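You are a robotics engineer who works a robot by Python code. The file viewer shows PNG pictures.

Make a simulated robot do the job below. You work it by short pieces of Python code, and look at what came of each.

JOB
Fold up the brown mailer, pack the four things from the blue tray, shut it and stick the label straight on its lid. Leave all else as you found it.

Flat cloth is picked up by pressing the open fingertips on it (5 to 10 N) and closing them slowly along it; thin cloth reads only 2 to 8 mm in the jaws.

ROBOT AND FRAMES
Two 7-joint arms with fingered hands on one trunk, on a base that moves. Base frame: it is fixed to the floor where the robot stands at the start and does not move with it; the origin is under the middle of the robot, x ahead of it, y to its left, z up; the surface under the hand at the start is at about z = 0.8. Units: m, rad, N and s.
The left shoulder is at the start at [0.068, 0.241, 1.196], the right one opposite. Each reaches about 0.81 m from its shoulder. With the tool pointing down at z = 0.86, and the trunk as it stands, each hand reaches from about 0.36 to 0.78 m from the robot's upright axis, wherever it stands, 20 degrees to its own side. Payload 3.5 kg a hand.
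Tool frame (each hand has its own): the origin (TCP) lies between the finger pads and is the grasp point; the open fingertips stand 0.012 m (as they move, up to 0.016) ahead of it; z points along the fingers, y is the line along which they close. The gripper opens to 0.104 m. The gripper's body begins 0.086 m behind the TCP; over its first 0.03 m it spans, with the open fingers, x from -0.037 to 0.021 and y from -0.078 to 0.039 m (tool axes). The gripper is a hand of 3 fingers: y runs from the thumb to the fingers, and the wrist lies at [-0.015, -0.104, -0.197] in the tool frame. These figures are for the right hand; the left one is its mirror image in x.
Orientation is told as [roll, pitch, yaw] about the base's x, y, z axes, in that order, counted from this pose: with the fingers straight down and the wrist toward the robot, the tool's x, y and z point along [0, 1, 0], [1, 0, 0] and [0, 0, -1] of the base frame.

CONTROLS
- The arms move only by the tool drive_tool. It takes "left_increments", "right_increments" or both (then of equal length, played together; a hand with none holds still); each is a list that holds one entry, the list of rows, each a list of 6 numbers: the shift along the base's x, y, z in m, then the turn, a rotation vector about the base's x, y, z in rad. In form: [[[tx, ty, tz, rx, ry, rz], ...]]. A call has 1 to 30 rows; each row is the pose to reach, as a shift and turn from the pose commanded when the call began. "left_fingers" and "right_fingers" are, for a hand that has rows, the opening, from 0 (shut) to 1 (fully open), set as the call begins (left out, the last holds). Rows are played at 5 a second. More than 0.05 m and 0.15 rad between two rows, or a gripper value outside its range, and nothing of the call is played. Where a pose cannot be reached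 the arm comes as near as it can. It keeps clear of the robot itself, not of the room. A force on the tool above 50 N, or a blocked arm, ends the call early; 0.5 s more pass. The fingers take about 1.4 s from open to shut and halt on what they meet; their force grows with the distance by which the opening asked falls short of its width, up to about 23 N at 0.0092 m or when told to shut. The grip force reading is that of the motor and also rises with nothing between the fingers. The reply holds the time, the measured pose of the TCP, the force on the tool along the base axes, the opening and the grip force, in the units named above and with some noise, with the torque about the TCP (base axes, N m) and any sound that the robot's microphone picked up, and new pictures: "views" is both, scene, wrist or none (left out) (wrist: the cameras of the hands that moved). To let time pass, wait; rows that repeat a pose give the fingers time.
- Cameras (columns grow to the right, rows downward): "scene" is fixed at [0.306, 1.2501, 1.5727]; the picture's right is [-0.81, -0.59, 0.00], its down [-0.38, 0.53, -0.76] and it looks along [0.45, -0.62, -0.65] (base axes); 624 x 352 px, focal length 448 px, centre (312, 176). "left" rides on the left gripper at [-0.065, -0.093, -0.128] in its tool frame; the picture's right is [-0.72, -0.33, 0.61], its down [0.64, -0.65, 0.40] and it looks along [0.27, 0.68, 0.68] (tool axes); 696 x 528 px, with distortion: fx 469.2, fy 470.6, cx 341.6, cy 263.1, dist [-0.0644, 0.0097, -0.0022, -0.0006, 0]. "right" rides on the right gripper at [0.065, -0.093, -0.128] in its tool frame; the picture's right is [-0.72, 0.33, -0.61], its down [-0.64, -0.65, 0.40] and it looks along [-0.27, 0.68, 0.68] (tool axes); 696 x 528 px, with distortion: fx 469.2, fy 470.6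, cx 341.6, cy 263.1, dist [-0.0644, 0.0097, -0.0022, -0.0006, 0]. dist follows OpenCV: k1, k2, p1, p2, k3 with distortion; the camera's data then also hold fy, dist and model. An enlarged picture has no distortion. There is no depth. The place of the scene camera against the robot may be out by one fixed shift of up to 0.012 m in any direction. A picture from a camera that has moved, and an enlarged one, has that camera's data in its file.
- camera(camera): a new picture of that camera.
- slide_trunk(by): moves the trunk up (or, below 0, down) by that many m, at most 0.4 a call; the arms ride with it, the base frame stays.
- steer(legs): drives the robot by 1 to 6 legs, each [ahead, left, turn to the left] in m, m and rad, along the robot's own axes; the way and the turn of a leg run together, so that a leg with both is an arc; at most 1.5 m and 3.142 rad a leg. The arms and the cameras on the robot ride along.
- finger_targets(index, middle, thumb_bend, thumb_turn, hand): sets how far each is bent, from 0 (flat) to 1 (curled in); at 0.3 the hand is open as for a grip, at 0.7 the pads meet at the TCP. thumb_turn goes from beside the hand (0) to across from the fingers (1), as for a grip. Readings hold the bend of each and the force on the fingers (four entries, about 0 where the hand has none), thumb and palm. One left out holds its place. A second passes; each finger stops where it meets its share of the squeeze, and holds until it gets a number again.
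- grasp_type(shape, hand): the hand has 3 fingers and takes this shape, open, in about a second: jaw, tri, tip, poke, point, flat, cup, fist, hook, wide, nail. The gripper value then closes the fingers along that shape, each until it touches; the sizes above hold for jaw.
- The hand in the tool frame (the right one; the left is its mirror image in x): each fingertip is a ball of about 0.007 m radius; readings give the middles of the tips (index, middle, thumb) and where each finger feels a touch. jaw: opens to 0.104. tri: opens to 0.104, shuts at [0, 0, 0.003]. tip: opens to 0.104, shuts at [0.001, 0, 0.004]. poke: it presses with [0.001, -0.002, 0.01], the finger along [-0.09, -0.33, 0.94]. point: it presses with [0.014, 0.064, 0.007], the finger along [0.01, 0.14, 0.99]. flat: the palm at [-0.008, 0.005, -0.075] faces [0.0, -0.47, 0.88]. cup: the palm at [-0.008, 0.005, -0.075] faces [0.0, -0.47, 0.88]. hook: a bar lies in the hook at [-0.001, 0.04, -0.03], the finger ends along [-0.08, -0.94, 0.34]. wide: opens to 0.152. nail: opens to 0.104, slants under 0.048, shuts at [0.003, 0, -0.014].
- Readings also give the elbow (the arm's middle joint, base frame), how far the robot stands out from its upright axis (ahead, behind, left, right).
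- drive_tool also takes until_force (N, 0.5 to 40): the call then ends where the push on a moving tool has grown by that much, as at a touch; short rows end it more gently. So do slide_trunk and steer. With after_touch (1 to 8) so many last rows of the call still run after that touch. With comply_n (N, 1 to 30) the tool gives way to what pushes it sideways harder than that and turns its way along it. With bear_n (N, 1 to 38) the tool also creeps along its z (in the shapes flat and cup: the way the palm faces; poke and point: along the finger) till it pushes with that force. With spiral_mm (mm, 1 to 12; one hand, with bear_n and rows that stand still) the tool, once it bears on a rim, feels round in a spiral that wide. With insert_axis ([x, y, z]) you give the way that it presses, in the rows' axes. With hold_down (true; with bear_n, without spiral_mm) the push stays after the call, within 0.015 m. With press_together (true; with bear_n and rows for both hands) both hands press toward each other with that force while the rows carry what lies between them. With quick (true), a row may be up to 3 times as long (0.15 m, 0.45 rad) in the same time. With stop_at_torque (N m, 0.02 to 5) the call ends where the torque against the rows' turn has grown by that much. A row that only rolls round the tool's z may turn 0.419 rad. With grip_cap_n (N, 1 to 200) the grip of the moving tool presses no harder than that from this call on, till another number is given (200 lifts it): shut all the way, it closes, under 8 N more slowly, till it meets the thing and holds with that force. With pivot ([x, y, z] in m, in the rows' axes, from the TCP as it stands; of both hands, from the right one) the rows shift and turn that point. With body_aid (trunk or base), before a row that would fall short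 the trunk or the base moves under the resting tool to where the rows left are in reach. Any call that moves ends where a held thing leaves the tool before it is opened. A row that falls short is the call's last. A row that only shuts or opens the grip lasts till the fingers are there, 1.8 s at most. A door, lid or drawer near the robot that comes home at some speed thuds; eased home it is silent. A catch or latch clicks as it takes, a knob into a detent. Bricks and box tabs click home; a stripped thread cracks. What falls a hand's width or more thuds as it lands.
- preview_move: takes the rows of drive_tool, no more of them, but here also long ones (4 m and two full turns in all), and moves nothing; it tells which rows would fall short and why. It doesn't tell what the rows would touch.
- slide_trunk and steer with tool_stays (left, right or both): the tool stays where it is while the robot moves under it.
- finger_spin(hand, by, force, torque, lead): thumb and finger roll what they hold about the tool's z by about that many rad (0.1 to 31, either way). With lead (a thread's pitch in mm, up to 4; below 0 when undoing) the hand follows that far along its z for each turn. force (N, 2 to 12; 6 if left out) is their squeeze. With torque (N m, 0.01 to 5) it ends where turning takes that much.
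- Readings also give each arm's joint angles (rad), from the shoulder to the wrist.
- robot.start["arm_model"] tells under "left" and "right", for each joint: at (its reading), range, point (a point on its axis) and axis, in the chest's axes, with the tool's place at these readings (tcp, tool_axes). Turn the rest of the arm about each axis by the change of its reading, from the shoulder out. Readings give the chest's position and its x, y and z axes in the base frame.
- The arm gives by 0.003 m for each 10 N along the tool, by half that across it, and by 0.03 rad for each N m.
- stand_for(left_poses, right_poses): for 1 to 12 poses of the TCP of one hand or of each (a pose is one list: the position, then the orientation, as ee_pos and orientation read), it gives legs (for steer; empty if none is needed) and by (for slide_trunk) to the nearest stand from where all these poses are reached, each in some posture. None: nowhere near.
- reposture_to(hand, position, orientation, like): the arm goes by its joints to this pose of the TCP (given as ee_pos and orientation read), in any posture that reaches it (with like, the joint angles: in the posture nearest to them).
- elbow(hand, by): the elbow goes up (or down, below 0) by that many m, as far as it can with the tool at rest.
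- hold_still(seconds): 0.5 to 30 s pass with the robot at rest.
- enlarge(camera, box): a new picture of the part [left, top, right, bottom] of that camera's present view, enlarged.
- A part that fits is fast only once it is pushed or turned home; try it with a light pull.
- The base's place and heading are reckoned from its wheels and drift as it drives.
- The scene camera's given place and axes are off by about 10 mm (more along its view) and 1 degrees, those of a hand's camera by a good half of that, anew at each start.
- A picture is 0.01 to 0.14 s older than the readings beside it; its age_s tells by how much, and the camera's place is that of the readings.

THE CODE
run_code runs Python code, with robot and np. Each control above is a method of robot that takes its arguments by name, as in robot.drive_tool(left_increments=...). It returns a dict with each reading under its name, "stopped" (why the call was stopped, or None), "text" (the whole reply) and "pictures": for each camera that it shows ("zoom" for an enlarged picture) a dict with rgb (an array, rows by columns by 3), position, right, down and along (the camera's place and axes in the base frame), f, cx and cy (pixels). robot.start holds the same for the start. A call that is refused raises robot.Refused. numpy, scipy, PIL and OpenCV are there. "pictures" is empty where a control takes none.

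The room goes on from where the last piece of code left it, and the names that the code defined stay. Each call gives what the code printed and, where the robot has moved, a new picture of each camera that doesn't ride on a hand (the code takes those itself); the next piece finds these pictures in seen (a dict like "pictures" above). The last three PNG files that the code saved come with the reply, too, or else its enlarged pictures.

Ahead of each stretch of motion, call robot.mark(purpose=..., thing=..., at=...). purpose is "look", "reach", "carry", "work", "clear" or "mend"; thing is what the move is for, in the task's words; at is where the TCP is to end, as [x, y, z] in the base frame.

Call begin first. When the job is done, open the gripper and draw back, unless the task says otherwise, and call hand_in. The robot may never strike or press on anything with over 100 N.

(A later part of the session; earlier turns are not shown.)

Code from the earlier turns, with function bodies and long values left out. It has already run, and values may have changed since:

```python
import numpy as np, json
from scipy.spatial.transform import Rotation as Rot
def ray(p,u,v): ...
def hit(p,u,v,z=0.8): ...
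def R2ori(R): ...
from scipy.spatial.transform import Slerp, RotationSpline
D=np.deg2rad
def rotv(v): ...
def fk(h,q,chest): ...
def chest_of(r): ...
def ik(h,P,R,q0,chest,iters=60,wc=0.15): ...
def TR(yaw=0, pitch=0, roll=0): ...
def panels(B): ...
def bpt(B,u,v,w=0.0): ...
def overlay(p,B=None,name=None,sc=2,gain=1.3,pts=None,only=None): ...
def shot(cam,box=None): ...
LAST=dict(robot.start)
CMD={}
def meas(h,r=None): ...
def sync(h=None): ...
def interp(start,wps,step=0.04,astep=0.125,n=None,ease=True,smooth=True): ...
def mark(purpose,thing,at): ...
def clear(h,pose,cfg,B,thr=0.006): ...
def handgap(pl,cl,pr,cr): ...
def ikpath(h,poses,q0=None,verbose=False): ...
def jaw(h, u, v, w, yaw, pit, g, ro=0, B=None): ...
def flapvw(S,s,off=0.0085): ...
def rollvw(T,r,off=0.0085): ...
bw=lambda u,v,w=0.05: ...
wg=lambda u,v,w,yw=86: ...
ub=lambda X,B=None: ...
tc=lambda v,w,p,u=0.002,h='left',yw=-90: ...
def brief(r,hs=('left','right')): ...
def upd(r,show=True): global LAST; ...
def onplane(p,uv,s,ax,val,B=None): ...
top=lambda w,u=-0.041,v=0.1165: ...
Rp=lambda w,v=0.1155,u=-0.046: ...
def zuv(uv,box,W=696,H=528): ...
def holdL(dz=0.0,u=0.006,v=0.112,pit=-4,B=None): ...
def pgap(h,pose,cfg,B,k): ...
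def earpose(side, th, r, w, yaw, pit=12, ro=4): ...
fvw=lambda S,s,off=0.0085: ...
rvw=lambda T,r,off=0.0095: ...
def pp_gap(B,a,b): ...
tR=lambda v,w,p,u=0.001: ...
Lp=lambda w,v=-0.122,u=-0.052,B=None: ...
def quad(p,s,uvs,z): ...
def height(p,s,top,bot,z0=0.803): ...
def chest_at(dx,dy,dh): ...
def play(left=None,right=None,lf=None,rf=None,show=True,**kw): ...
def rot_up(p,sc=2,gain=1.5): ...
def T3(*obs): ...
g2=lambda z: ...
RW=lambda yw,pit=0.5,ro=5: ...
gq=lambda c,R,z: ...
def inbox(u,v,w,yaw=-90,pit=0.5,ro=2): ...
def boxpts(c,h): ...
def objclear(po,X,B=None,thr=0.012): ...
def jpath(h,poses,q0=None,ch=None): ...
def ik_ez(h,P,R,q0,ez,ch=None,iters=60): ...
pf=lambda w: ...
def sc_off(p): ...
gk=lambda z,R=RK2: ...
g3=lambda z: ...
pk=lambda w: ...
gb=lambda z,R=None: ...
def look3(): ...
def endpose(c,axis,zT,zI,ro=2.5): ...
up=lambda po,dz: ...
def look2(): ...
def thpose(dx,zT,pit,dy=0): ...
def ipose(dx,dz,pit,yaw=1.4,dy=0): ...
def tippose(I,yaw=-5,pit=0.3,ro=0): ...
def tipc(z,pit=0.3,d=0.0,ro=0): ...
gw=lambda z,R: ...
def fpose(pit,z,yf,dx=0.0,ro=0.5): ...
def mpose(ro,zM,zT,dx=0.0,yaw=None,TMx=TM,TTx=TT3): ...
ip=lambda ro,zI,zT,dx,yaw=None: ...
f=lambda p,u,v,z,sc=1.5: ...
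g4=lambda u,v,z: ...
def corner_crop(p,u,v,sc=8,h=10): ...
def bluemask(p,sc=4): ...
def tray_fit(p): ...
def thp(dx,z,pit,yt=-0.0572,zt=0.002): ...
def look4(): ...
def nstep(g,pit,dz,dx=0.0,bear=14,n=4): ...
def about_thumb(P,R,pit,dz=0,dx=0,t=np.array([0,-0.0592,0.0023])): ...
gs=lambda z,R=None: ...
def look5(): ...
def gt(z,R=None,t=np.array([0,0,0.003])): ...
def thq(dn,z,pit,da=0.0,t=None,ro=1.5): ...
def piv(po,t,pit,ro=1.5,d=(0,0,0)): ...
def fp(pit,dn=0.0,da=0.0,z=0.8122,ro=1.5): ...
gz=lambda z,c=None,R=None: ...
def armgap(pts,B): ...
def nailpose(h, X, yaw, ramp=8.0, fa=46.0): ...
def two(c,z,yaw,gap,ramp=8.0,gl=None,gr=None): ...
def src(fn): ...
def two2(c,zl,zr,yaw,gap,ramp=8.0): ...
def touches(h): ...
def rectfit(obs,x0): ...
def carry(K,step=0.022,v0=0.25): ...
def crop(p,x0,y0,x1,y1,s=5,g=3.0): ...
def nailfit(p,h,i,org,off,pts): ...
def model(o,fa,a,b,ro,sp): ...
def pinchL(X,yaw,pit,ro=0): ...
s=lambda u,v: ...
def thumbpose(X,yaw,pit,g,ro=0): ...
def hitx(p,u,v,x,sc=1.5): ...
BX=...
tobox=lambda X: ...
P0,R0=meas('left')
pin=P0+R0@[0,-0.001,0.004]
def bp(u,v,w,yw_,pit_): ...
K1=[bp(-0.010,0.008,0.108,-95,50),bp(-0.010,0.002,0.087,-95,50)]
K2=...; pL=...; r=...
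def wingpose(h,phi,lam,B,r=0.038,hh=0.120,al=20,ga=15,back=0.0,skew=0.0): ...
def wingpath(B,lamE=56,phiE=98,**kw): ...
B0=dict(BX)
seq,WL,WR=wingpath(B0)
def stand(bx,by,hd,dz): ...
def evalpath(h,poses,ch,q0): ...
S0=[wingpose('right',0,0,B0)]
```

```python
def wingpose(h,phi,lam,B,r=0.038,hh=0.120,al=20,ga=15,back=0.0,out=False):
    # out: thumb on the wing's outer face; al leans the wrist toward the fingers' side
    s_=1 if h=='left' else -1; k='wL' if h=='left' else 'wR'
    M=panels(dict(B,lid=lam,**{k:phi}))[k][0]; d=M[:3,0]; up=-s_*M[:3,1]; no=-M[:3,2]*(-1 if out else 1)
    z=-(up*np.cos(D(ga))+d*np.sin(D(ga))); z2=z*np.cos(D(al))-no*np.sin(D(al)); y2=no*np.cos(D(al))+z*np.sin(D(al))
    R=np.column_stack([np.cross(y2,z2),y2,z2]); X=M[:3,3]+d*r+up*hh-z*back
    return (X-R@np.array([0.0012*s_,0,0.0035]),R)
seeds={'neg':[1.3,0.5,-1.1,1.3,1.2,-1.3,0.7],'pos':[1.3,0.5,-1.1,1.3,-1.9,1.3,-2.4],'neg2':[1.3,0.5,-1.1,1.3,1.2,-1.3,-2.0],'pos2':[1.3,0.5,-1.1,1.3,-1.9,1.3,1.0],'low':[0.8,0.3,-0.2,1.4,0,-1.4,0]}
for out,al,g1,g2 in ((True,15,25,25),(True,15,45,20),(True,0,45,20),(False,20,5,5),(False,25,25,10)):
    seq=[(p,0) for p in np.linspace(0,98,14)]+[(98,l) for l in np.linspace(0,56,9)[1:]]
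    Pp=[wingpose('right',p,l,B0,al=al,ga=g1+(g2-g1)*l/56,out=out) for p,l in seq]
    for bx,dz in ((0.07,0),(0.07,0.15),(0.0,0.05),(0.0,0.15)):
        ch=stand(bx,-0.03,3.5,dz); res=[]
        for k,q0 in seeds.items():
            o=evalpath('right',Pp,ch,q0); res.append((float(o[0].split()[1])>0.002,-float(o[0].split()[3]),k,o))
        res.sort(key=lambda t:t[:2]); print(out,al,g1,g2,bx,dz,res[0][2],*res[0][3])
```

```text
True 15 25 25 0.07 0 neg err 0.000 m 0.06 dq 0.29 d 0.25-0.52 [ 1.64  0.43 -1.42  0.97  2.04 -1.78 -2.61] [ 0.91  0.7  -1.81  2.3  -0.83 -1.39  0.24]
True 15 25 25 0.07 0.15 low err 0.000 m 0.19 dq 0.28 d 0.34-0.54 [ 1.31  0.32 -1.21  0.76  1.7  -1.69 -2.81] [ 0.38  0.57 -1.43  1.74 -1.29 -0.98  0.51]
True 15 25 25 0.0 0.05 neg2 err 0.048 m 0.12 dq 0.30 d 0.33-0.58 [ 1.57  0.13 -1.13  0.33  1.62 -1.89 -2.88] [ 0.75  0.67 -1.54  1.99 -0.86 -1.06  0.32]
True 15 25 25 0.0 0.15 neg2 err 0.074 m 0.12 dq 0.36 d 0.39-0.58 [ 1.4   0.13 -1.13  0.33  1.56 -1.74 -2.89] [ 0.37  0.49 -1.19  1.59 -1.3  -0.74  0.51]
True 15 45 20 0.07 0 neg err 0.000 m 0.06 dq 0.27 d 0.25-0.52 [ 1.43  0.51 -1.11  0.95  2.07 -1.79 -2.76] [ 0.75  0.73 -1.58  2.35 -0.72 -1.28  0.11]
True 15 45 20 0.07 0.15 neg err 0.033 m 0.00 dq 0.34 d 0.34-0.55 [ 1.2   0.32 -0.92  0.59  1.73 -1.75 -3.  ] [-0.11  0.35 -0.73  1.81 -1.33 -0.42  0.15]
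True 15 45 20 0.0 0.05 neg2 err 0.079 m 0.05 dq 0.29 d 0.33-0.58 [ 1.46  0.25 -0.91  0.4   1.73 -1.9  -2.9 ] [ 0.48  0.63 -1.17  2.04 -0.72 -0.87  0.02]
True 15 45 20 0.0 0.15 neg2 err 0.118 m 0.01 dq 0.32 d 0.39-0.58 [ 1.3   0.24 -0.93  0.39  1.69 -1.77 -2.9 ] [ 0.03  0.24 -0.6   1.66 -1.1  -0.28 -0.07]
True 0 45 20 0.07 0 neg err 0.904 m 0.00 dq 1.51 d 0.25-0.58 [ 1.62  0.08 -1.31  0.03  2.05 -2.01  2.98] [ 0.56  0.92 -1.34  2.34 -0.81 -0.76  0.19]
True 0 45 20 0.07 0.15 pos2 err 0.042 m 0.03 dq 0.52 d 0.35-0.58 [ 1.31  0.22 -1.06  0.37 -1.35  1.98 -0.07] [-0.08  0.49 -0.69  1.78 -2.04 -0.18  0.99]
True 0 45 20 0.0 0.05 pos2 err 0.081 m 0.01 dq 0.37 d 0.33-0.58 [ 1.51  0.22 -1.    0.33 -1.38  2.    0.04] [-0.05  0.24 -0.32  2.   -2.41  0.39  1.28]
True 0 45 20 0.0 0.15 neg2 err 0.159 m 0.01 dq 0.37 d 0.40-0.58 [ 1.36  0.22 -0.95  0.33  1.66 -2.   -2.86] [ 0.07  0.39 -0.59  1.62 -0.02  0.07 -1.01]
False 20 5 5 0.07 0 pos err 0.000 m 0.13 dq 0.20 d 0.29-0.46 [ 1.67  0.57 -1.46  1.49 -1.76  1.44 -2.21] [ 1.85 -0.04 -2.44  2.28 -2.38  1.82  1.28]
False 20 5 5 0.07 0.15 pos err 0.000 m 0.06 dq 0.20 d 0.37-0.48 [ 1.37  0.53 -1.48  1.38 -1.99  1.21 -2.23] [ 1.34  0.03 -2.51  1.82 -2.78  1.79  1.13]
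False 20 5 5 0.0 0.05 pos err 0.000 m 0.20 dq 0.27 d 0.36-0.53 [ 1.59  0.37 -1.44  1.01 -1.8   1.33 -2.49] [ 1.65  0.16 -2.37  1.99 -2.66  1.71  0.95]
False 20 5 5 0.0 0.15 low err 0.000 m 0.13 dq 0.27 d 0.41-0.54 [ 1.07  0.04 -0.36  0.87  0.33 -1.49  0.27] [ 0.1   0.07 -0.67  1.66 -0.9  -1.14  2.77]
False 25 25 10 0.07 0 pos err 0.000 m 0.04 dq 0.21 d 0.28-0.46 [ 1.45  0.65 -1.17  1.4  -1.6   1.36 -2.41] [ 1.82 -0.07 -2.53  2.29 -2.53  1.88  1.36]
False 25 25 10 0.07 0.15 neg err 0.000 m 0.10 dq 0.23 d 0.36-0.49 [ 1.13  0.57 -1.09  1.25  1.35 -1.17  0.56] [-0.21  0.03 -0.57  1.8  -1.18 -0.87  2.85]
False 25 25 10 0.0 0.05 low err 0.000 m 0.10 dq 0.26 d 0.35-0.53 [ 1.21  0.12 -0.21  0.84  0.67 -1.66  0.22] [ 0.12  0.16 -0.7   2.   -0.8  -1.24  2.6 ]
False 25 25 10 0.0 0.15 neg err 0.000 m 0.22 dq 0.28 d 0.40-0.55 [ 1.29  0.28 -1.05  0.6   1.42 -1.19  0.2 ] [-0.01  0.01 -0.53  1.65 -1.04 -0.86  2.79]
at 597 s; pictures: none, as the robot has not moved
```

```python
GF=0.52
def lidframe(B,lam):
    M=panels(dict(B,lid=lam))['lid'][0]; return M[:3,3],M[:3,0],M[:3,1],M[:3,2]   # hinge middle, up, left, forward(inner side)
def abpose(h,a,b,hh,psi,B,lam=0,ga=20,al=0,back=0):
    # TCP-level point between the tips at a (outward from the wing hinge), b (in front of the lid), hh; psi: jaw axis (fingers->thumb) from outward toward forward
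    o,up,lf_,fw=lidframe(B,lam); s_=1 if h=='left' else -1; out=lf_*s_
    z=-(up*np.cos(D(ga))+fw*np.sin(D(ga))); f2=fw*np.cos(D(ga))-up*np.sin(D(ga))
    y=-(out*np.cos(D(psi))+f2*np.sin(D(psi))); z2=z*np.cos(D(al))+y*np.sin(D(al)); y2=y*np.cos(D(al))-z*np.sin(D(al))
    R=np.column_stack([np.cross(y2,z2),y2,z2]); X=o+out*(0.1115+a)+fw*b+up*hh-z2*back
    return (X-R@np.array([0,0,0.003]),R)
def fork(h,phi,B,r=0.047,hh=0.116,bf=0.0105,ga=22,al=0,g=GF,back=0):
    p=D(phi); T=np.array([r*np.cos(p)+0.009*np.sin(p),r*np.sin(p)-0.009*np.cos(p)]); L=0.015+0.104*g
    lo,hi=-60,60
    for _ in range(30):
        psi=(lo+hi)/2; bb=T[1]-(L*np.sin(D(psi))+0.011*np.cos(D(psi)))*np.cos(D(ga))
        if bb>bf: lo=psi
        else: hi=psi
    dT=0.008+0.052*g; a=T[0]-dT*np.cos(D(psi)); b=T[1]-dT*np.sin(D(psi))*np.cos(D(ga))
    return abpose(h,a,b,hh+dT*np.sin(D(psi))*np.sin(D(ga)),psi,B,0,ga,al,back),psi
for ph in (-6,0,15,30,45,60):
    po,psi=fork('right',ph,B0); print(ph,round(psi),po[0].round(3),clear('right',po,GF,dict(B0,wR=max(ph,0),wL=max(ph,0)),0.008))
def wpinch(h,lam,B,phi=98,r=0.040,hh=0.119,ga=22,back=0): return abpose(h,r*np.cos(D(phi)),r*np.sin(D(phi)),hh,phi-90,B,lam,ga,0,back)
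for l in (0,25,50): print(l,wpinch('right',l,B0)[0].round(3),clear('right',wpinch('right',l,B0),0.03,dict(B0,wR=98,wL=98,lid=l),0.012),handgap(wpinch('left',l,B0),0.03,wpinch('right',l,B0),0.03))
Pp=[fork('right',-6,B0,back=0.05)[0]]+[fork('right',p,B0)[0] for p in (-6,10,25,40,60)]+[wpinch('right',l,B0) for l in np.linspace(0,50,7)]
for bx,dz in ((0.07,0),(0.07,0.12),(0.02,0),(0.02,0.1),(-0.02,0),(-0.02,0.08),(-0.06,0)):
    ch=stand(bx,-0.03,3.5,dz); print(bx,dz,*evalpath('right',Pp,ch,[1.4,0.5,-1.1,1.2,1.6,-1.5,-1.0]))
```

```text
-6 -31 [ 0.62  -0.119  0.989] ['lid/middle2+ 2', 'wR/thumb1- -3']
0 -27 [ 0.618 -0.119  0.99 ] ['lid/middle2+ 2', 'wR/thumb1- -8']
15 -15 [ 0.611 -0.118  0.992] ['lid/middle2+ 2', 'wR/thumb1- -8']
30 -4 [ 0.605 -0.114  0.995] ['lid/middle2+ 2', 'wR/thumb1- -7']
45 6 [ 0.599 -0.109  0.997] ['lid/middle2+ 2', 'wR/thumb1- -5']
60 14 [ 0.594 -0.102  0.999] ['lid/middle2+ 2', 'wR/thumb1- -4']
0 [ 0.583 -0.1    1.   ] ['wR/middle2+ -0'] (np.float64(0.116), 'middle0', 'middle0')
25 [ 0.534 -0.103  0.973] ['wR/middle2+ -0'] (np.float64(0.116), 'middle0', 'middle0')
50 [ 0.501 -0.105  0.928] ['wR/middle2+ -0'] (np.float64(0.116), 'middle0', 'middle0')
0.07 0 err 0.000 m 0.08 dq 0.38 d 0.26-0.48 [ 1.55  0.6  -1.19  1.51  1.78 -1.45 -1.32] [ 0.55  0.95 -1.24  2.38 -0.6  -0.68  0.1 ]
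0.07 0.12 err 0.000 m 0.37 dq 0.36 d 0.33-0.49 [ 1.28  0.59 -1.17  1.49  1.6  -1.31 -1.43] [-0.04  0.59 -0.69  1.97 -0.75 -0.15 -0.15]
0.02 0 err 0.000 m 0.24 dq 0.37 d 0.30-0.53 [ 1.6   0.48 -1.21  1.21  1.79 -1.49 -1.49] [ 0.59  0.89 -1.13  2.24 -0.43 -0.56  0.  ]
0.02 0.1 err 0.000 m 0.47 dq 0.36 d 0.35-0.54 [ 1.38  0.47 -1.18  1.2   1.66 -1.38 -1.58] [ 0.17  0.63 -0.77  1.92 -0.5  -0.2  -0.26]
-0.02 0 err 0.000 m 0.37 dq 0.35 d 0.33-0.57 [ 1.64  0.34 -1.21  0.87  1.78 -1.54 -1.67] [ 0.62  0.83 -1.05  2.11 -0.27 -0.47 -0.12]
-0.02 0.08 err 0.000 m 0.56 dq 0.35 d 0.37-0.57 [ 1.48  0.33 -1.17  0.88  1.69 -1.44 -1.73] [ 0.33  0.65 -0.82  1.88 -0.3  -0.23 -0.35]
-0.06 0 err 0.997 m 0.00 dq 1.28 d 0.58-0.58 [ 1.75  0.   -1.13  0.12  1.67 -1.62 -2.06] [ 2.97 -0.4  -1.16  0.03  1.64 -1.43 -3.  ]
at 597 s; pictures: none, as the robot has not moved
```

```python
for ga in (10,14,18):
    for ph in (-15,0,30,60):
        po,psi=fork('right',ph,B0,ga=ga,hh=0.118); print(ga,ph,round(psi),clear('right',po,GF,dict(B0,wR=max(ph,0),wL=max(ph,0)),0.014))
STAND=(-0.012,-0.030,3.5)
def ride(po,to=STAND,inv=False):
    x0,y0,h0=LAST['robot x, y, heading']; a=np.array([x0,y0,0]); b=np.array([to[0],to[1],0]); Rz=rotv(np.array([0,0,D(to[2])-h0]))
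    return (a+Rz.T@(po[0]-b),Rz.T@po[1]) if inv else (b+Rz@(po[0]-a),Rz@po[1])
FL0=fork('left',-15,B0,ga=16,hh=0.118)[0]
PKL=ride((np.array([0.50,0.135,1.045]),FL0[1]),inv=True); print(PKL[0].round(3))
sl=Slerp([0,1],Rot.from_matrix([CMD['left'][1],PKL[1]]))
ex=[bp(-0.010,0.060,0.095,-95,22),bp(-0.012,0.075,0.15,-97,18)]
pl=interp(CMD['left'],ex+[PKL]); jpath('left',pl); print([clear('left',p,0.3,BX,0.015) for p in pl])
```

```text
10 -15 -36 ['lid/middle2+ 2', 'wR/thumb1- 8', 'flap/palm+ -5']
10 0 -25 ['lid/middle2+ 2', 'wR/thumb2- -4', 'flap/palm+ -1']
10 30 -5 ['lid/middle2+ 2', 'wR/thumb2- -3', 'flap/palm+ 5']
10 60 13 ['lid/middle2+ 2', 'wR/thumb2- -2', 'flap/middle1+ 3']
14 -15 -37 ['lid/middle2+ 2', 'wR/thumb1- 6', 'flap/palm+ 0']
14 0 -26 ['lid/middle2+ 2', 'wR/thumb1- -5', 'flap/palm+ 5']
14 30 -5 ['lid/middle2+ 2', 'wR/thumb2- -4', 'flap/palm+ 11']
14 60 13 ['lid/middle2+ 2', 'wR/thumb2- -3', 'flap/middle1+ 6']
18 -15 -37 ['lid/middle2+ 2', 'wR/thumb1- 5', 'flap/palm+ 6']
18 0 -26 ['lid/middle2+ 2', 'wR/thumb1- -6', 'flap/palm+ 11']
18 30 -5 ['lid/middle2+ 2', 'wR/thumb2- -5', 'flap/middle1+ 14']
18 60 14 ['lid/middle2+ 2', 'wR/thumb2- -3', 'flap/middle1+ 7']
[0.543 0.357 1.045]
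[0.517 0.06  0.884] [ 1.64  0.01 -2.13  1.17  0.01  0.54  1.4 ] 0.0 0.41 elbow [0.38 0.41 1.16] d 0.515
[0.515 0.067 0.92 ] [ 1.74  0.04 -2.11  1.26 -0.06  0.54  1.53] 0.0 0.44 elbow [0.38 0.42 1.2 ] d 0.503
[0.513 0.077 0.951] [ 1.84  0.06 -2.11  1.31 -0.13  0.58  1.64] 0.0 0.46 elbow [0.37 0.43 1.22] d 0.494
[0.514 0.092 0.969] [ 1.89  0.09 -2.09  1.35 -0.22  0.62  1.7 ] 0.0 0.48 elbow [0.37 0.44 1.24] d 0.490
[0.515 0.112 0.986] [ 1.94  0.13 -2.07  1.37 -0.3   0.68  1.74] 0.0 0.5 elbow [0.37 0.45 1.26] d 0.485
[0.516 0.136 1.001] [ 1.97  0.18 -2.05  1.4  -0.39  0.75  1.76] 0.0 0.52 elbow [0.36 0.46 1.27] d 0.481
[0.519 0.166 1.015] [ 2.    0.24 -2.02  1.42 -0.47  0.83  1.77] 0.0 0.55 elbow [0.35 0.48 1.27] d 0.478
[0.522 0.2   1.026] [ 2.02  0.31 -1.99  1.43 -0.55  0.92  1.76] 0.0 0.58 elbow [0.34 0.5  1.28] d 0.476
[0.527 0.238 1.035] [ 2.02  0.38 -1.95  1.44 -0.62  1.02  1.72] 0.0 0.61 elbow [0.34 0.52 1.28] d 0.475
[0.532 0.281 1.041] [ 2.02  0.46 -1.92  1.43 -0.69  1.12  1.67] 0.0 0.64 elbow [0.32 0.54 1.28] d 0.476
[0.539 0.329 1.045] [ 2.01  0.53 -1.89  1.4  -0.76  1.22  1.58] 0.0 0.67 elbow [0.31 0.56 1.27] d 0.481
[0.543 0.357 1.045] [ 1.99  0.57 -1.86  1.37 -0.81  1.28  1.53] 0.0 0.7 elbow [0.31 0.57 1.27] d 0.485
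[[], [], [], [], [], [], [], [], [], [], [], []]
at 597 s; pictures: none, as the robot has not moved
```

```python
GA=20; HH=0.118
def wingseq(h,B): return [fork(h,-15,B,ga=GA,hh=HH,back=0.04)[0]]+[fork(h,p,B,ga=GA,hh=HH)[0] for p in (-15,0,15,30,45,58)]+[wpinch(h,l,B,ga=GA) for l in np.linspace(0,50,7)]
ch=stand(*STAND,0)
qL=ikpath('left',pl)[1]
FL0=fork('left',-15,B0,ga=GA,hh=HH)[0]; FR0=fork('right',-15,B0,ga=GA,hh=HH)[0]
PKL=ride((np.array([0.50,0.135,1.045]),FL0[1]),inv=True)
print(evalpath('left',interp(ride(PKL),wingseq('left',B0)),ch,qL))
PKR=(np.array([0.50,-0.16,1.045]),FR0[1])
pr_=interp(ride(CMD['right']),[PKR]); print(len(pr_),evalpath('right',pr_+interp(PKR,wingseq('right',B0)),ch,LAST['right_joint angles']))
jpath('left',wingseq('left',B0),qL,ch)
```

```text
('err 0.000 m 0.15 dq 0.33 d 0.32-0.58', array([ 1.91,  0.54, -1.73,  1.29, -0.93,  1.32,  1.51]), array([ 0.17,  0.44, -0.42,  2.15, -2.64,  0.61,  1.87]))
21 ('err 0.000 m 0.35 dq 0.29 d 0.32-0.57', array([ 1.14,  1.89, -0.99,  2.03,  1.6 , -0.99,  0.25]), array([ 0.69,  0.87, -1.14,  2.15, -0.27, -0.52, -0.05]))
[0.596 0.134 1.028] [ 1.85  0.25 -1.8   0.69 -0.83  1.46  1.22] 0.0 0.55 elbow [0.33 0.28 1.24] d 0.566
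[0.608 0.135 0.99 ] [ 1.76  0.17 -1.78  0.5  -0.86  1.47  1.12] 0.0 0.46 elbow [0.34 0.25 1.21] d 0.576
[0.602 0.135 0.992] [ 1.78  0.34 -1.76  0.83 -0.88  1.27  1.39] 0.0 0.74 elbow [0.33 0.31 1.21] d 0.554
[0.596 0.133 0.995] [ 1.79  0.46 -1.76  1.05 -0.92  1.08  1.63] 0.0 0.81 elbow [0.31 0.34 1.22] d 0.531
[0.59  0.129 0.997] [ 1.8   0.55 -1.78  1.23 -0.98  0.91  1.87] 0.0 0.79 elbow [0.3  0.36 1.22] d 0.507
[0.585 0.123 0.999] [ 1.83  0.61 -1.82  1.38 -1.08  0.75  2.13] 0.0 0.74 elbow [0.29 0.38 1.23] d 0.484
[0.581 0.116 1.001] [ 1.87  0.63 -1.88  1.48 -1.19  0.63  2.38] 0.0 0.63 elbow [0.29 0.38 1.23] d 0.468
[0.57  0.112 1.   ] [ 1.85  0.63 -1.84  1.5  -1.18  0.68  2.3 ] 0.0 0.7 elbow [0.29 0.39 1.23] d 0.464
[0.552 0.111 0.993] [ 1.9   0.72 -1.94  1.72 -1.49  0.49  2.54] 0.0 0.46 elbow [0.27 0.41 1.24] d 0.421
[0.536 0.11  0.984] [ 1.76  0.81 -1.82  1.91 -2.01  0.5   2.86] 0.0001 0.14 elbow [0.25 0.43 1.2 ] d 0.383
[0.521 0.109 0.973] [ 1.37  0.88 -1.44  2.05 -2.37  0.64  2.89] 0.0001 0.11 elbow [0.23 0.44 1.13] d 0.352
[0.508 0.108 0.959] [ 0.97  0.87 -1.13  2.13 -2.64  0.69  2.79] 0.0001 0.21 elbow [0.19 0.44 1.06] d 0.331
[0.497 0.107 0.944] [ 0.56  0.76 -0.8   2.17 -2.79  0.66  2.53] 0.0001 0.07 elbow [0.14 0.41 0.99] d 0.322
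[0.489 0.107 0.928] [ 0.23  0.56 -0.54  2.15 -2.77  0.55  2.1 ] 0.0 0.09 elbow [0.08 0.36 0.94] d 0.327
at 597 s; pictures: none, as the robot has not moved
```

```python
EX=[bp(-0.011,0.062,0.095,-94,21),bp(-0.025,0.085,0.17,-90,15)]
pe=interp(CMD['left'],EX); q1=ikpath('left',pe)[1]; print(q1,[clear('left',p,0.3,BX,0.012) for p in pe])
ch0=chest_of(LAST)
q2,e,m,pts=ik('left',PKL[0],PKL[1],[1.6,0.6,-1.25,1.3,1.9,-1.5,-1.5],ch0,iters=60); print(q2.round(2),e,m)
for t in np.linspace(0,1,9):
    p_,R_,pts,_=fk('left',q1*(1-t)+q2*t,ch0); print(p_.round(3),R_[:,2].round(2),clear('left',(p_,R_),GF,BX,0.04),round(armgap(pts,BX),3))
print(evalpath('left',interp(ride(PKL),wingseq('left',B0)),ch,q2))
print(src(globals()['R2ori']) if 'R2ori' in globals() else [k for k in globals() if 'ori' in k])
```

```text
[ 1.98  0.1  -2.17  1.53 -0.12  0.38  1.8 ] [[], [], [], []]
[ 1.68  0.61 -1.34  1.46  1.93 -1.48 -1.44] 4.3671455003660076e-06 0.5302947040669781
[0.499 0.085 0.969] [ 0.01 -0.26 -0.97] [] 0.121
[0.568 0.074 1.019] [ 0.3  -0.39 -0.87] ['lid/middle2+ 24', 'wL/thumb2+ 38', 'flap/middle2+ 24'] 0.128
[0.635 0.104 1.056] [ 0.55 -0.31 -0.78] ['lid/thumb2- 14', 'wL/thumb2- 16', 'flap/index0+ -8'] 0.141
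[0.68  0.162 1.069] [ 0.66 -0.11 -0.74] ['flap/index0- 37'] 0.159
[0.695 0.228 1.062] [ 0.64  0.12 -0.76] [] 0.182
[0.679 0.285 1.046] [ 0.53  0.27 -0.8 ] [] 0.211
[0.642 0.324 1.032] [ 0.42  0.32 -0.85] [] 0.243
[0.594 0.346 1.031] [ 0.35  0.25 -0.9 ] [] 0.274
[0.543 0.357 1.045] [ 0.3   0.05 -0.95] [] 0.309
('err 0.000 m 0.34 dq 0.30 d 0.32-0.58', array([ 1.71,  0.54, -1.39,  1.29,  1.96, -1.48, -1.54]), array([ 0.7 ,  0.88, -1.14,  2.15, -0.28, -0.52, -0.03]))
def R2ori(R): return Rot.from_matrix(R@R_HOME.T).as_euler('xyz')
at 597 s; pictures: none, as the robot has not moved
```

```python
for ym,pm in ((-80,5),(-70,10),(-70,0),(-60,10),(-60,0),(-80,-10),(-50,15)):
    mid=(np.array([0.515,0.17,0.995]),TR(ym,pm,0))
    pl=interp(CMD['left'],[EX[0],bp(-0.02,0.08,0.15,-88,14),mid,PKL]); out=[]
    q=np.array(LAST['left_joint angles']); Q=[]
    for P,R in pl:
        q,e,m,pts=ik('left',P,R,q,ch0,iters=8); Q.append(q)
    Q=np.array(Q); print(ym,pm,len(pl),Q[-1].round(2),'maxdq',np.abs(np.diff(Q,axis=0)).max().round(2),[c_ for p in pl for c_ in clear('left',p,GF,BX,0.012)])
    print('    j5',Q[:12,4].round(1),'j6',Q[:12,5].round(2))
```

```text
-80 5 12 [ 2.13  0.56 -2.06  1.46 -0.71  1.14  1.45] maxdq 0.18 ['tL/thumb1- 11', 'iL/thumb1- 11']
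    j5 [ 0.   0.   0.   0.  -0.  -0.1 -0.3 -0.4 -0.5 -0.6 -0.6 -0.7] j6 [0.52 0.41 0.34 0.37 0.43 0.52 0.63 0.75 0.87 0.98 1.08 1.14]
-70 10 14 [ 2.12  0.57 -2.03  1.46 -0.73  1.15  1.47] maxdq 0.17 ['tL/thumb1- 11', 'iL/thumb1- 10']
    j5 [ 0.   0.   0.   0.   0.  -0.  -0.1 -0.2 -0.3 -0.4 -0.5 -0.6] j6 [0.52 0.41 0.33 0.27 0.23 0.27 0.4  0.52 0.65 0.78 0.9  1.01]
-70 0 14 [ 2.11  0.57 -2.02  1.46 -0.73  1.15  1.47] maxdq 0.18 ['tL/thumb1- 11', 'iL/thumb1- 10']
    j5 [ 0.   0.   0.   0.   0.  -0.  -0.1 -0.3 -0.4 -0.5 -0.6 -0.6] j6 [0.52 0.41 0.33 0.31 0.32 0.34 0.44 0.54 0.65 0.77 0.88 1.  ]
-60 10 17 [ 2.11  0.57 -2.03  1.46 -0.73  1.15  1.47] maxdq 0.17 ['tL/thumb1- 11', 'iL/thumb1- 10']
    j5 [ 0.   0.   0.   0.   0.1  0.1  0.1  0.1 -0.  -0.1 -0.3 -0.4] j6 [0.52 0.42 0.34 0.24 0.15 0.08 0.04 0.16 0.28 0.39 0.52 0.64]
-60 0 17 [ 2.1   0.58 -2.01  1.46 -0.75  1.16  1.48] maxdq 0.17 ['tL/thumb1- 11', 'iL/thumb1- 10']
    j5 [ 0.   0.   0.   0.   0.1  0.1  0.1  0.  -0.1 -0.2 -0.3 -0.4] j6 [0.52 0.42 0.33 0.27 0.23 0.2  0.19 0.25 0.34 0.43 0.54 0.65]
-80 -10 13 [ 2.11  0.57 -2.02  1.46 -0.74  1.16  1.47] maxdq 0.18 ['tL/thumb1- 11', 'iL/thumb1- 10']
    j5 [ 0.   0.   0.   0.  -0.1 -0.1 -0.3 -0.4 -0.5 -0.6 -0.7 -0.7] j6 [0.52 0.41 0.34 0.39 0.47 0.56 0.63 0.69 0.77 0.87 0.98 1.09]
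-50 15 20 [ 2.14  0.56 -2.08  1.46 -0.69  1.13  1.44] maxdq 0.17 ['tL/thumb1- 11', 'iL/thumb1- 10']
    j5 [0.  0.  0.  0.  0.1 0.1 0.2 0.2 0.3 0.2 0.2 0.1] j6 [ 0.52  0.42  0.34  0.21  0.1  -0.01 -0.12 -0.22 -0.18 -0.04  0.09  0.22]
at 597 s; pictures: none, as the robot has not moved
```

```python
for (ym,pm),(y2,p2) in (((-50,15),(-55,-20)),((-45,20),(-45,-15)),((-45,15),(-70,-25)),((-50,10),(-60,-30)),((-40,20),(-50,-20))):
    mid=(np.array([0.505,0.20,0.985]),TR(ym,pm,0)); mid2=(np.array([0.515,0.32,1.01]),TR(y2,p2,0))
    pl=interp(CMD['left'],[bp(-0.011,0.060,0.095,-94,20),bp(-0.02,0.075,0.145,-85,14),mid,mid2,PKL],astep=0.14); out=[]
    q=np.array(LAST['left_joint angles']); Q=[]
    for P,R in pl:
        q,e,m,pts=ik('left',P,R,q,ch0,iters=8); Q.append(q)
    Q=np.array(Q); print(ym,pm,y2,p2,len(pl),Q[-1].round(2),'maxdq',np.abs(np.diff(Q,axis=0)).max().round(2),[c_ for p in pl for c_ in clear('left',p,0.3,BX,0.012)])
    print('    j5',Q[4:,4].round(1),'j6',Q[4:,5].round(1))
```

```text
-50 15 -55 -20 22 [ 2.    0.61 -1.84  1.46 -0.88  1.23  1.55] maxdq 0.31 []
    j5 [ 0.1  0.2  0.2  0.3  0.4  0.3 -0.1 -0.4 -0.5 -0.6 -0.7 -0.8 -0.8 -0.9 -0.9 -0.9 -0.9 -0.9] j6 [-0.  -0.1 -0.2 -0.1  0.1  0.2  0.4  0.6  0.7  0.7  0.8  0.9  0.9  1.   1.1  1.1  1.2  1.2]
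-45 20 -45 -15 24 [ 2.    0.61 -1.84  1.46 -0.88  1.23  1.55] maxdq 0.4 []
    j5 [ 0.1  0.1  0.2  0.2  0.4  0.7  0.6  0.3 -0.1 -0.4 -0.5 -0.6 -0.7 -0.8 -0.8 -0.8 -0.9 -0.9 -0.9 -0.9] j6 [-0.1 -0.2 -0.3 -0.5 -0.3 -0.1  0.1  0.3  0.4  0.5  0.6  0.6  0.7  0.8  0.9  1.   1.1  1.1  1.2  1.2]
-45 15 -70 -25 22 [ 2.01  0.6  -1.87  1.46 -0.86  1.22  1.54] maxdq 0.32 []
    j5 [ 0.1  0.2  0.3  0.3  0.5  0.5  0.3 -0.  -0.3 -0.5 -0.6 -0.7 -0.8 -0.8 -0.9 -0.9 -0.9 -0.9] j6 [-0.  -0.2 -0.3 -0.3 -0.1  0.1  0.3  0.4  0.6  0.8  0.8  0.9  0.9  1.   1.1  1.1  1.2  1.2]
-50 10 -60 -30 22 [ 1.98  0.61 -1.82  1.46 -0.9   1.24  1.56] maxdq 0.32 []
    j5 [ 0.1  0.2  0.3  0.4  0.3  0.1 -0.3 -0.5 -0.6 -0.7 -0.8 -0.9 -0.9 -0.9 -0.9 -0.9 -0.9 -0.9] j6 [ 0.  -0.1 -0.2 -0.   0.2  0.4  0.5  0.7  0.9  0.9  0.9  1.   1.   1.1  1.1  1.2  1.2  1.2]
-40 20 -50 -20 25 [ 1.99  0.61 -1.84  1.46 -0.88  1.23  1.55] maxdq 0.45 []
    j5 [ 0.1  0.2  0.2  0.2  0.3  0.6  0.8  0.8  0.4 -0.1 -0.4 -0.6 -0.7 -0.7 -0.8 -0.8 -0.9 -0.9 -0.9 -0.9 -0.9] j6 [-0.1 -0.2 -0.3 -0.5 -0.5 -0.4 -0.1  0.2  0.3  0.5  0.6  0.7  0.7  0.8  0.9  0.9  1.   1.1  1.1  1.2  1.2]
at 597 s; pictures: none, as the robot has not moved
```

```python
M_=(np.array([0.47,0.27,1.0]),TR(-65,10,0))
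pl=interp(CMD['left'],[bp(-0.011,0.060,0.095,-94,20),bp(-0.022,0.078,0.148,-86,15),M_]); q1=ikpath('left',pl)[1]; print(len(pl),q1,[c_ for p in pl for c_ in clear('left',p,0.3,BX,0.012)])
PKL=ride((np.array([0.48,0.135,1.04]),FL0[1]),inv=True); print(PKL[0])
q2,e,m,pts=ik('left',PKL[0],PKL[1],[1.6,0.7,-1.25,1.3,1.9,-1.5,-1.5],ch0,iters=60); print(q2.round(2),e,m)
for t in np.linspace(0,1,9):
    p_,R_,pts,_=fk('left',q1*(1-t)+q2*t,ch0); print(p_.round(3),R_[:,2].round(2),clear('left',(p_,R_),GF,BX,0.08),round(armgap(pts,BX),3))
q=sc_off(shot('scene')); print('board corners',hit(q,281,191,0.80),hit(q,389,128,0.80))
```

```text
9 [ 2.36  0.56 -2.49  2.05 -0.19  0.17  1.98] []
[0.523  0.3551 1.04  ]
[ 1.66  0.66 -1.33  1.57  1.92 -1.45 -1.39] 3.851925704694285e-06 0.5571881051699945
[0.469 0.269 1.001] [ 0.07 -0.16 -0.98] [] 0.279
[0.536 0.248 1.036] [ 0.35 -0.21 -0.91] ['wL/middle2+ 66'] 0.266
[0.592 0.256 1.064] [ 0.56 -0.11 -0.82] ['wL/index2+ 72'] 0.258
[0.63  0.286 1.076] [ 0.64  0.07 -0.77] [] 0.255
[0.642 0.321 1.071] [ 0.6   0.25 -0.76] [] 0.257
[0.631 0.35  1.055] [ 0.51  0.37 -0.78] [] 0.264
[0.602 0.365 1.039] [ 0.42  0.38 -0.82] [] 0.276
[0.564 0.365 1.032] [ 0.35  0.29 -0.89] [] 0.29
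[0.523 0.355 1.04 ] [ 0.3   0.05 -0.95] [] 0.308
board corners [0.8788 0.6126 0.8   ] [0.7976 0.1981 0.8   ]
at 597 s; pictures: none, as the robot has not moved
```

```python
mark('clear','booklet',M_[0])
r=play(left=pl,lf=0.3,show=False); print(r['stopped'],LAST['left_joint angles'])
q1=np.array(LAST['left_joint angles']); ok=True
for t in np.linspace(0,1,9):
    p_,R_,pts,_=fk('left',q1*(1-t)+q2*t,chest_of(LAST)); c_=clear('left',(p_,R_),GF,BX,0.04); ok&=(not c_) and p_[0]<0.70
print(ok)
if ok:
    mark('reach','left side flap of the lid',PKL[0])
    r=upd(robot.reposture_to(hand='left',position=list(map(float,PKL[0])),orientation=list(map(float,R2ori(PKL[1]))),like=list(map(float,q2)))); sync('left'); print(LAST['left_joint angles'])
pL=shot('left'); overlay(pL,BX,'/tmp/a.png',1.5,1.2,None,['zz']); ps=shot('scene',[450,50,570,160]); overlay(ps,BX,'/tmp/b.png',1.6,1.3,None,['zz']);
```

```text
None [2.396, 0.515, -2.548, 2.047, 0.192, 0.166, 1.614]
True
t 603.5 stopped: None []
  left [0.5236, 0.3553, 1.0392] [  14.5   10.8 -116.5] F [0.1, -0.1, 0.2] T [0.01, 0.04, 0.0] w 0.0322 g 0.0 ff [0.1, 0.0, 0.0, 0.0, 0.1, 0.0]
  right [0.5106, -0.3001, 1.0394] [-0.1  5.2  5.1] F [0.4, -0.3, -0.4] T [0.01, 0.01, 0.0] w 0.0419 g 0.1 ff [0.1, 0.0, 0.0, 0.0, 0.0, 0.0]
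[1.623, 0.658, -1.281, 1.571, 1.897, -1.478, -1.384]
at 603 s; pictures: scene, a.png, b.png
```

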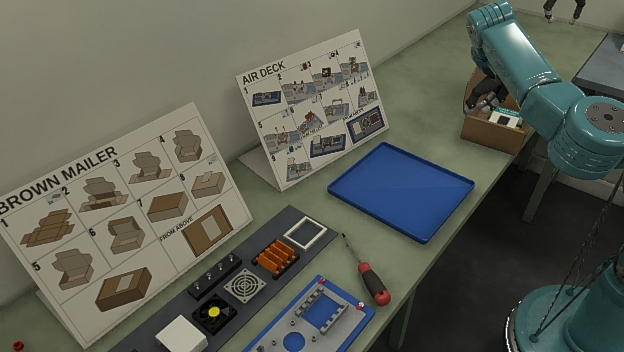

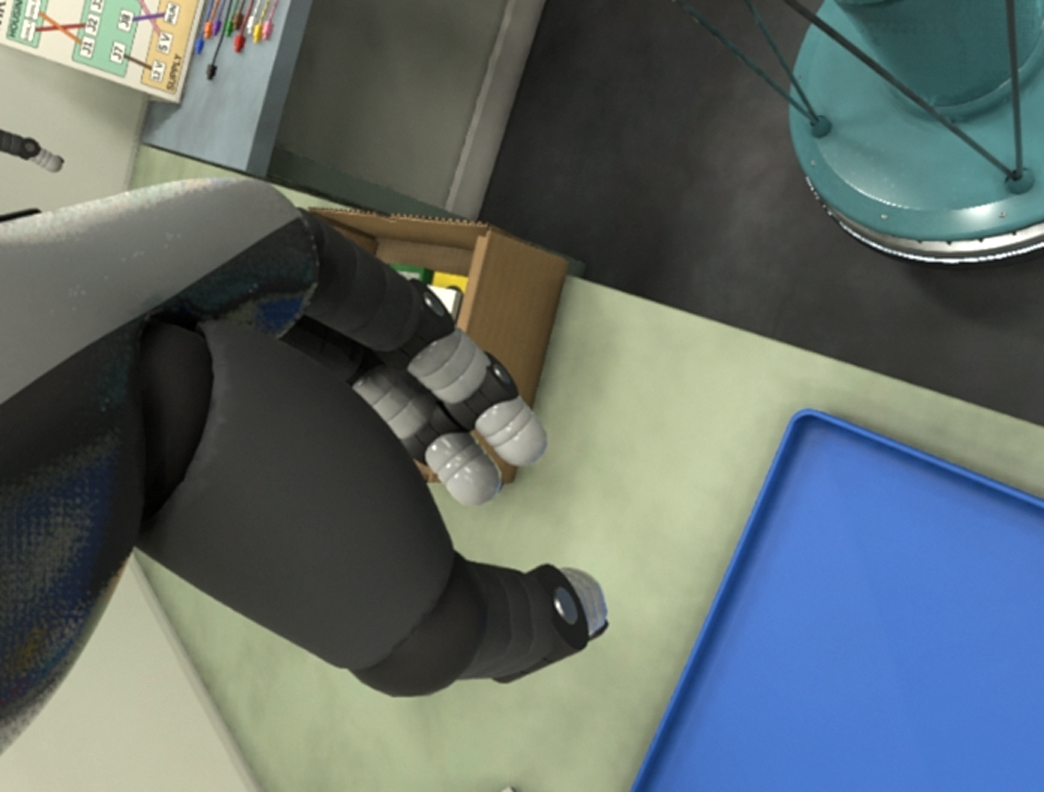

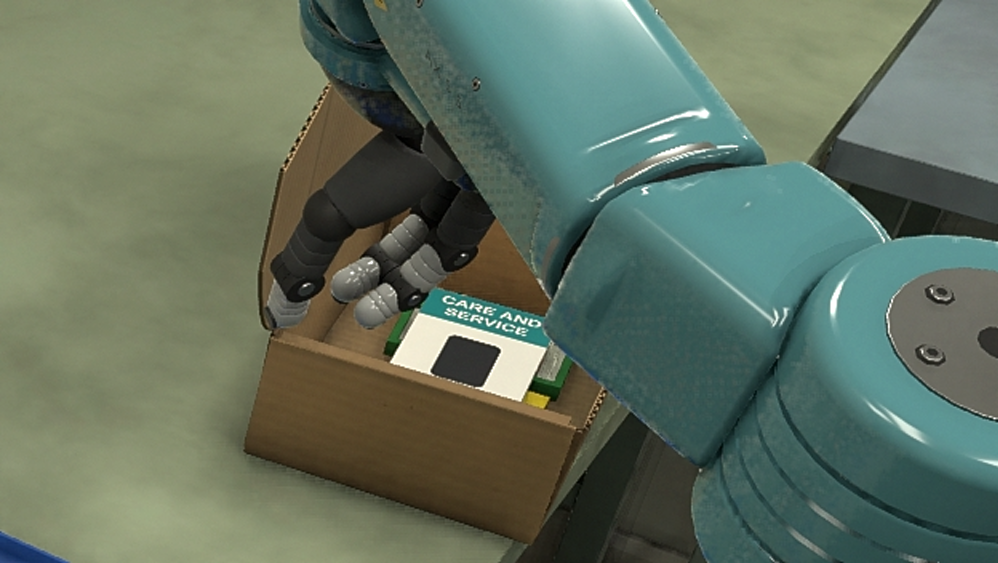

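```python
def legto(x,y,hd):
    x0,y0,h0=LAST['robot x, y, heading']; th=D(hd)-h0; c_,s_=np.cos(h0),np.sin(h0); d=np.array([[c_,s_],[-s_,c_]])@[x-x0,y-y0]
    S=np.eye(2) if abs(th)<1e-6 else np.array([[np.sin(th),-(1-np.cos(th))],[1-np.cos(th),np.sin(th)]])/th
    return [*map(float,np.linalg.solve(S,d)),float(th)]
STAND=(-0.005,-0.030,3.5)
leg=legto(*STAND); print(leg,ride(CMD['left'])[0],ride(CMD['right'])[0])
mark('reach','side flaps of the lid',ride(CMD['left'],STAND)[0])
r=upd(robot.steer(legs=[leg])); sync(); print(LAST['robot x, y, heading'])
pL=shot('left'); overlay(pL,BX,'/tmp/a.png',1.5,1.2); pR=shot('right'); overlay(pR,BX,'/tmp/b.png',1.5,1.2);
```

```text
[-0.07633424000773803, -0.15898785188849243, -0.11091347618019845] [0.4806 0.1351 1.0392] [ 0.3946 -0.5147  1.04  ]
t 605.3 stopped: None []
  left [0.4867, 0.1329, 1.0407] [  14.4   10.9 -122.8] F [-1.1, 0.3, 0.4] T [0.0, 0.02, 0.01] w 0.0322 g 0.1 ff [0.0, 0.0, 0.0, 0.0, 0.1, 0.0]
  right [0.3997, -0.5178, 1.0398] [-0.1  5.3 -1.3] F [-0.1, -1.1, -0.6] T [-0.01, 0.0, 0.04] w 0.0419 g 0.0 ff [0.0, 0.1, 0.0, 0.1, 0.1, 0.0]
[-0.0076, -0.0288, 0.056]
at 605 s; pictures: scene, a.png, b.png
```

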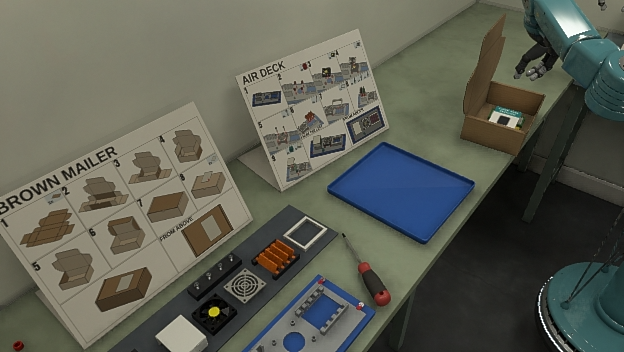

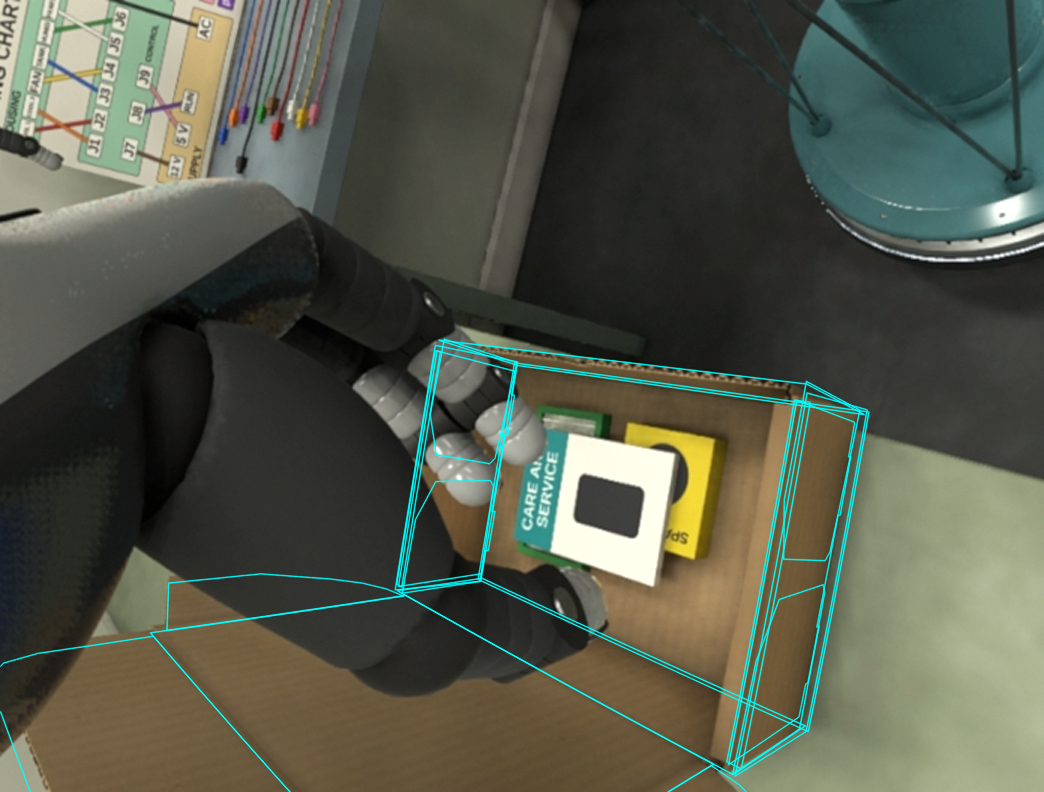

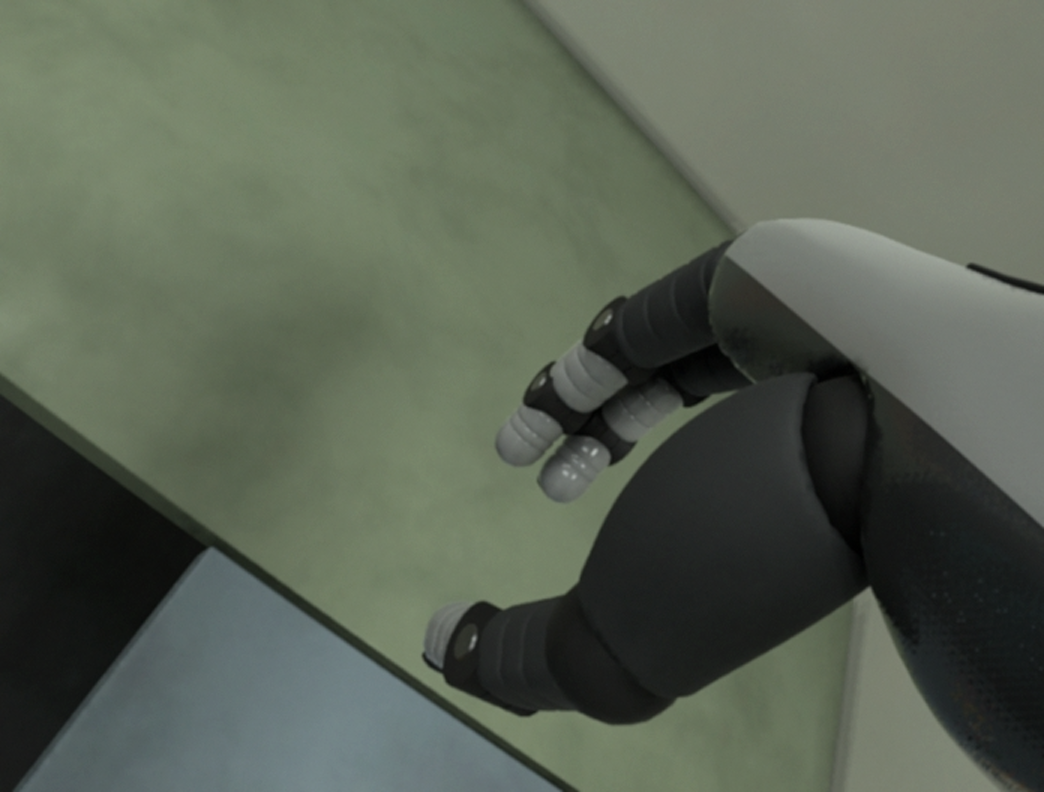

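```python
def sh(po,d): return (po[0]+np.array(d,float),po[1])
FL0=fork('left',-15,BX,ga=GA,hh=HH)[0]; FR0=fork('right',-15,BX,ga=GA,hh=HH)[0]
HLf,HRf=sh(FL0,[-0.055,0,0.042]),sh(FR0,[-0.055,0,0.042])
sr=Slerp([0,1],Rot.from_matrix([CMD['right'][1],FR0[1]]))
pr_=interp(CMD['right'],[(np.array([0.46,-0.30,1.045]),sr(0.6).as_matrix()),HRf],astep=0.14)
k=10; pl=[CMD['left']]*(len(pr_)-k)+interp(CMD['left'],[HLf],n=k)
print(len(pr_),ikpath('right',pr_),ikpath('left',pl),[c_ for p in pr_ for c_ in clear('right',p,GF,BX,0.02)],[c_ for p in pl for c_ in clear('left',p,GF,BX,0.02)])
mark('reach','side flaps of the lid',HRf[0])
r=play(left=pl,right=pr_,lf=GF,rf=GF); print(LAST['left_joint angles'],LAST['right_joint angles'],LAST['left_fingertips'],LAST['right_fingertips'])
pL=shot('left'); overlay(pL,BX,'/tmp/a.png',1.5,1.2,None,['zz']); pR=shot('right'); overlay(pR,BX,'/tmp/b.png',1.5,1.4,None,['zz']);
```

```text
19 ('err 0.0000 margin 0.42 elbow z 1.155', array([ 1.62,  0.43, -1.25,  1.14,  1.83, -1.56, -1.58])) ('err 0.0000 margin 0.53 elbow z 1.190', array([ 1.71,  0.49, -1.42,  1.16,  1.97, -1.48, -1.63])) [] []
t 609.5 stopped: None []
  left [0.5522, 0.1343, 1.0321] [  14.4   10.8 -122.8] F [0.3, -0.1, -0.4] T [-0.01, 0.02, 0.01] w 0.0531 g 0.1 ff [0.1, 0.1, 0.1, 0.0, 0.1, 0.0]
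  right [0.5679, -0.1185, 1.0314] [-14.5  10.5 129.9] F [-0.6, 0.2, -0.7] T [-0.02, 0.02, -0.02] w 0.052 g 0.0 ff [0.0, 0.0, 0.0, 0.0, 0.1, 0.0]
[1.637, 0.476, -1.279, 1.166, 1.866, -1.548, -1.599] [1.524, 0.391, -1.045, 1.145, 1.681, -1.663, -1.566] [[-0.006, 0.0336, 0.0041], [0.0109, 0.0345, 0.0031], [0.0002, -0.0356, 0.0031]] [[0.0056, 0.0341, 0.0038], [-0.011, 0.0342, 0.0035], [0.0004, -0.0347, 0.0032]]
at 610 s; pictures: scene, a.png, b.png
```

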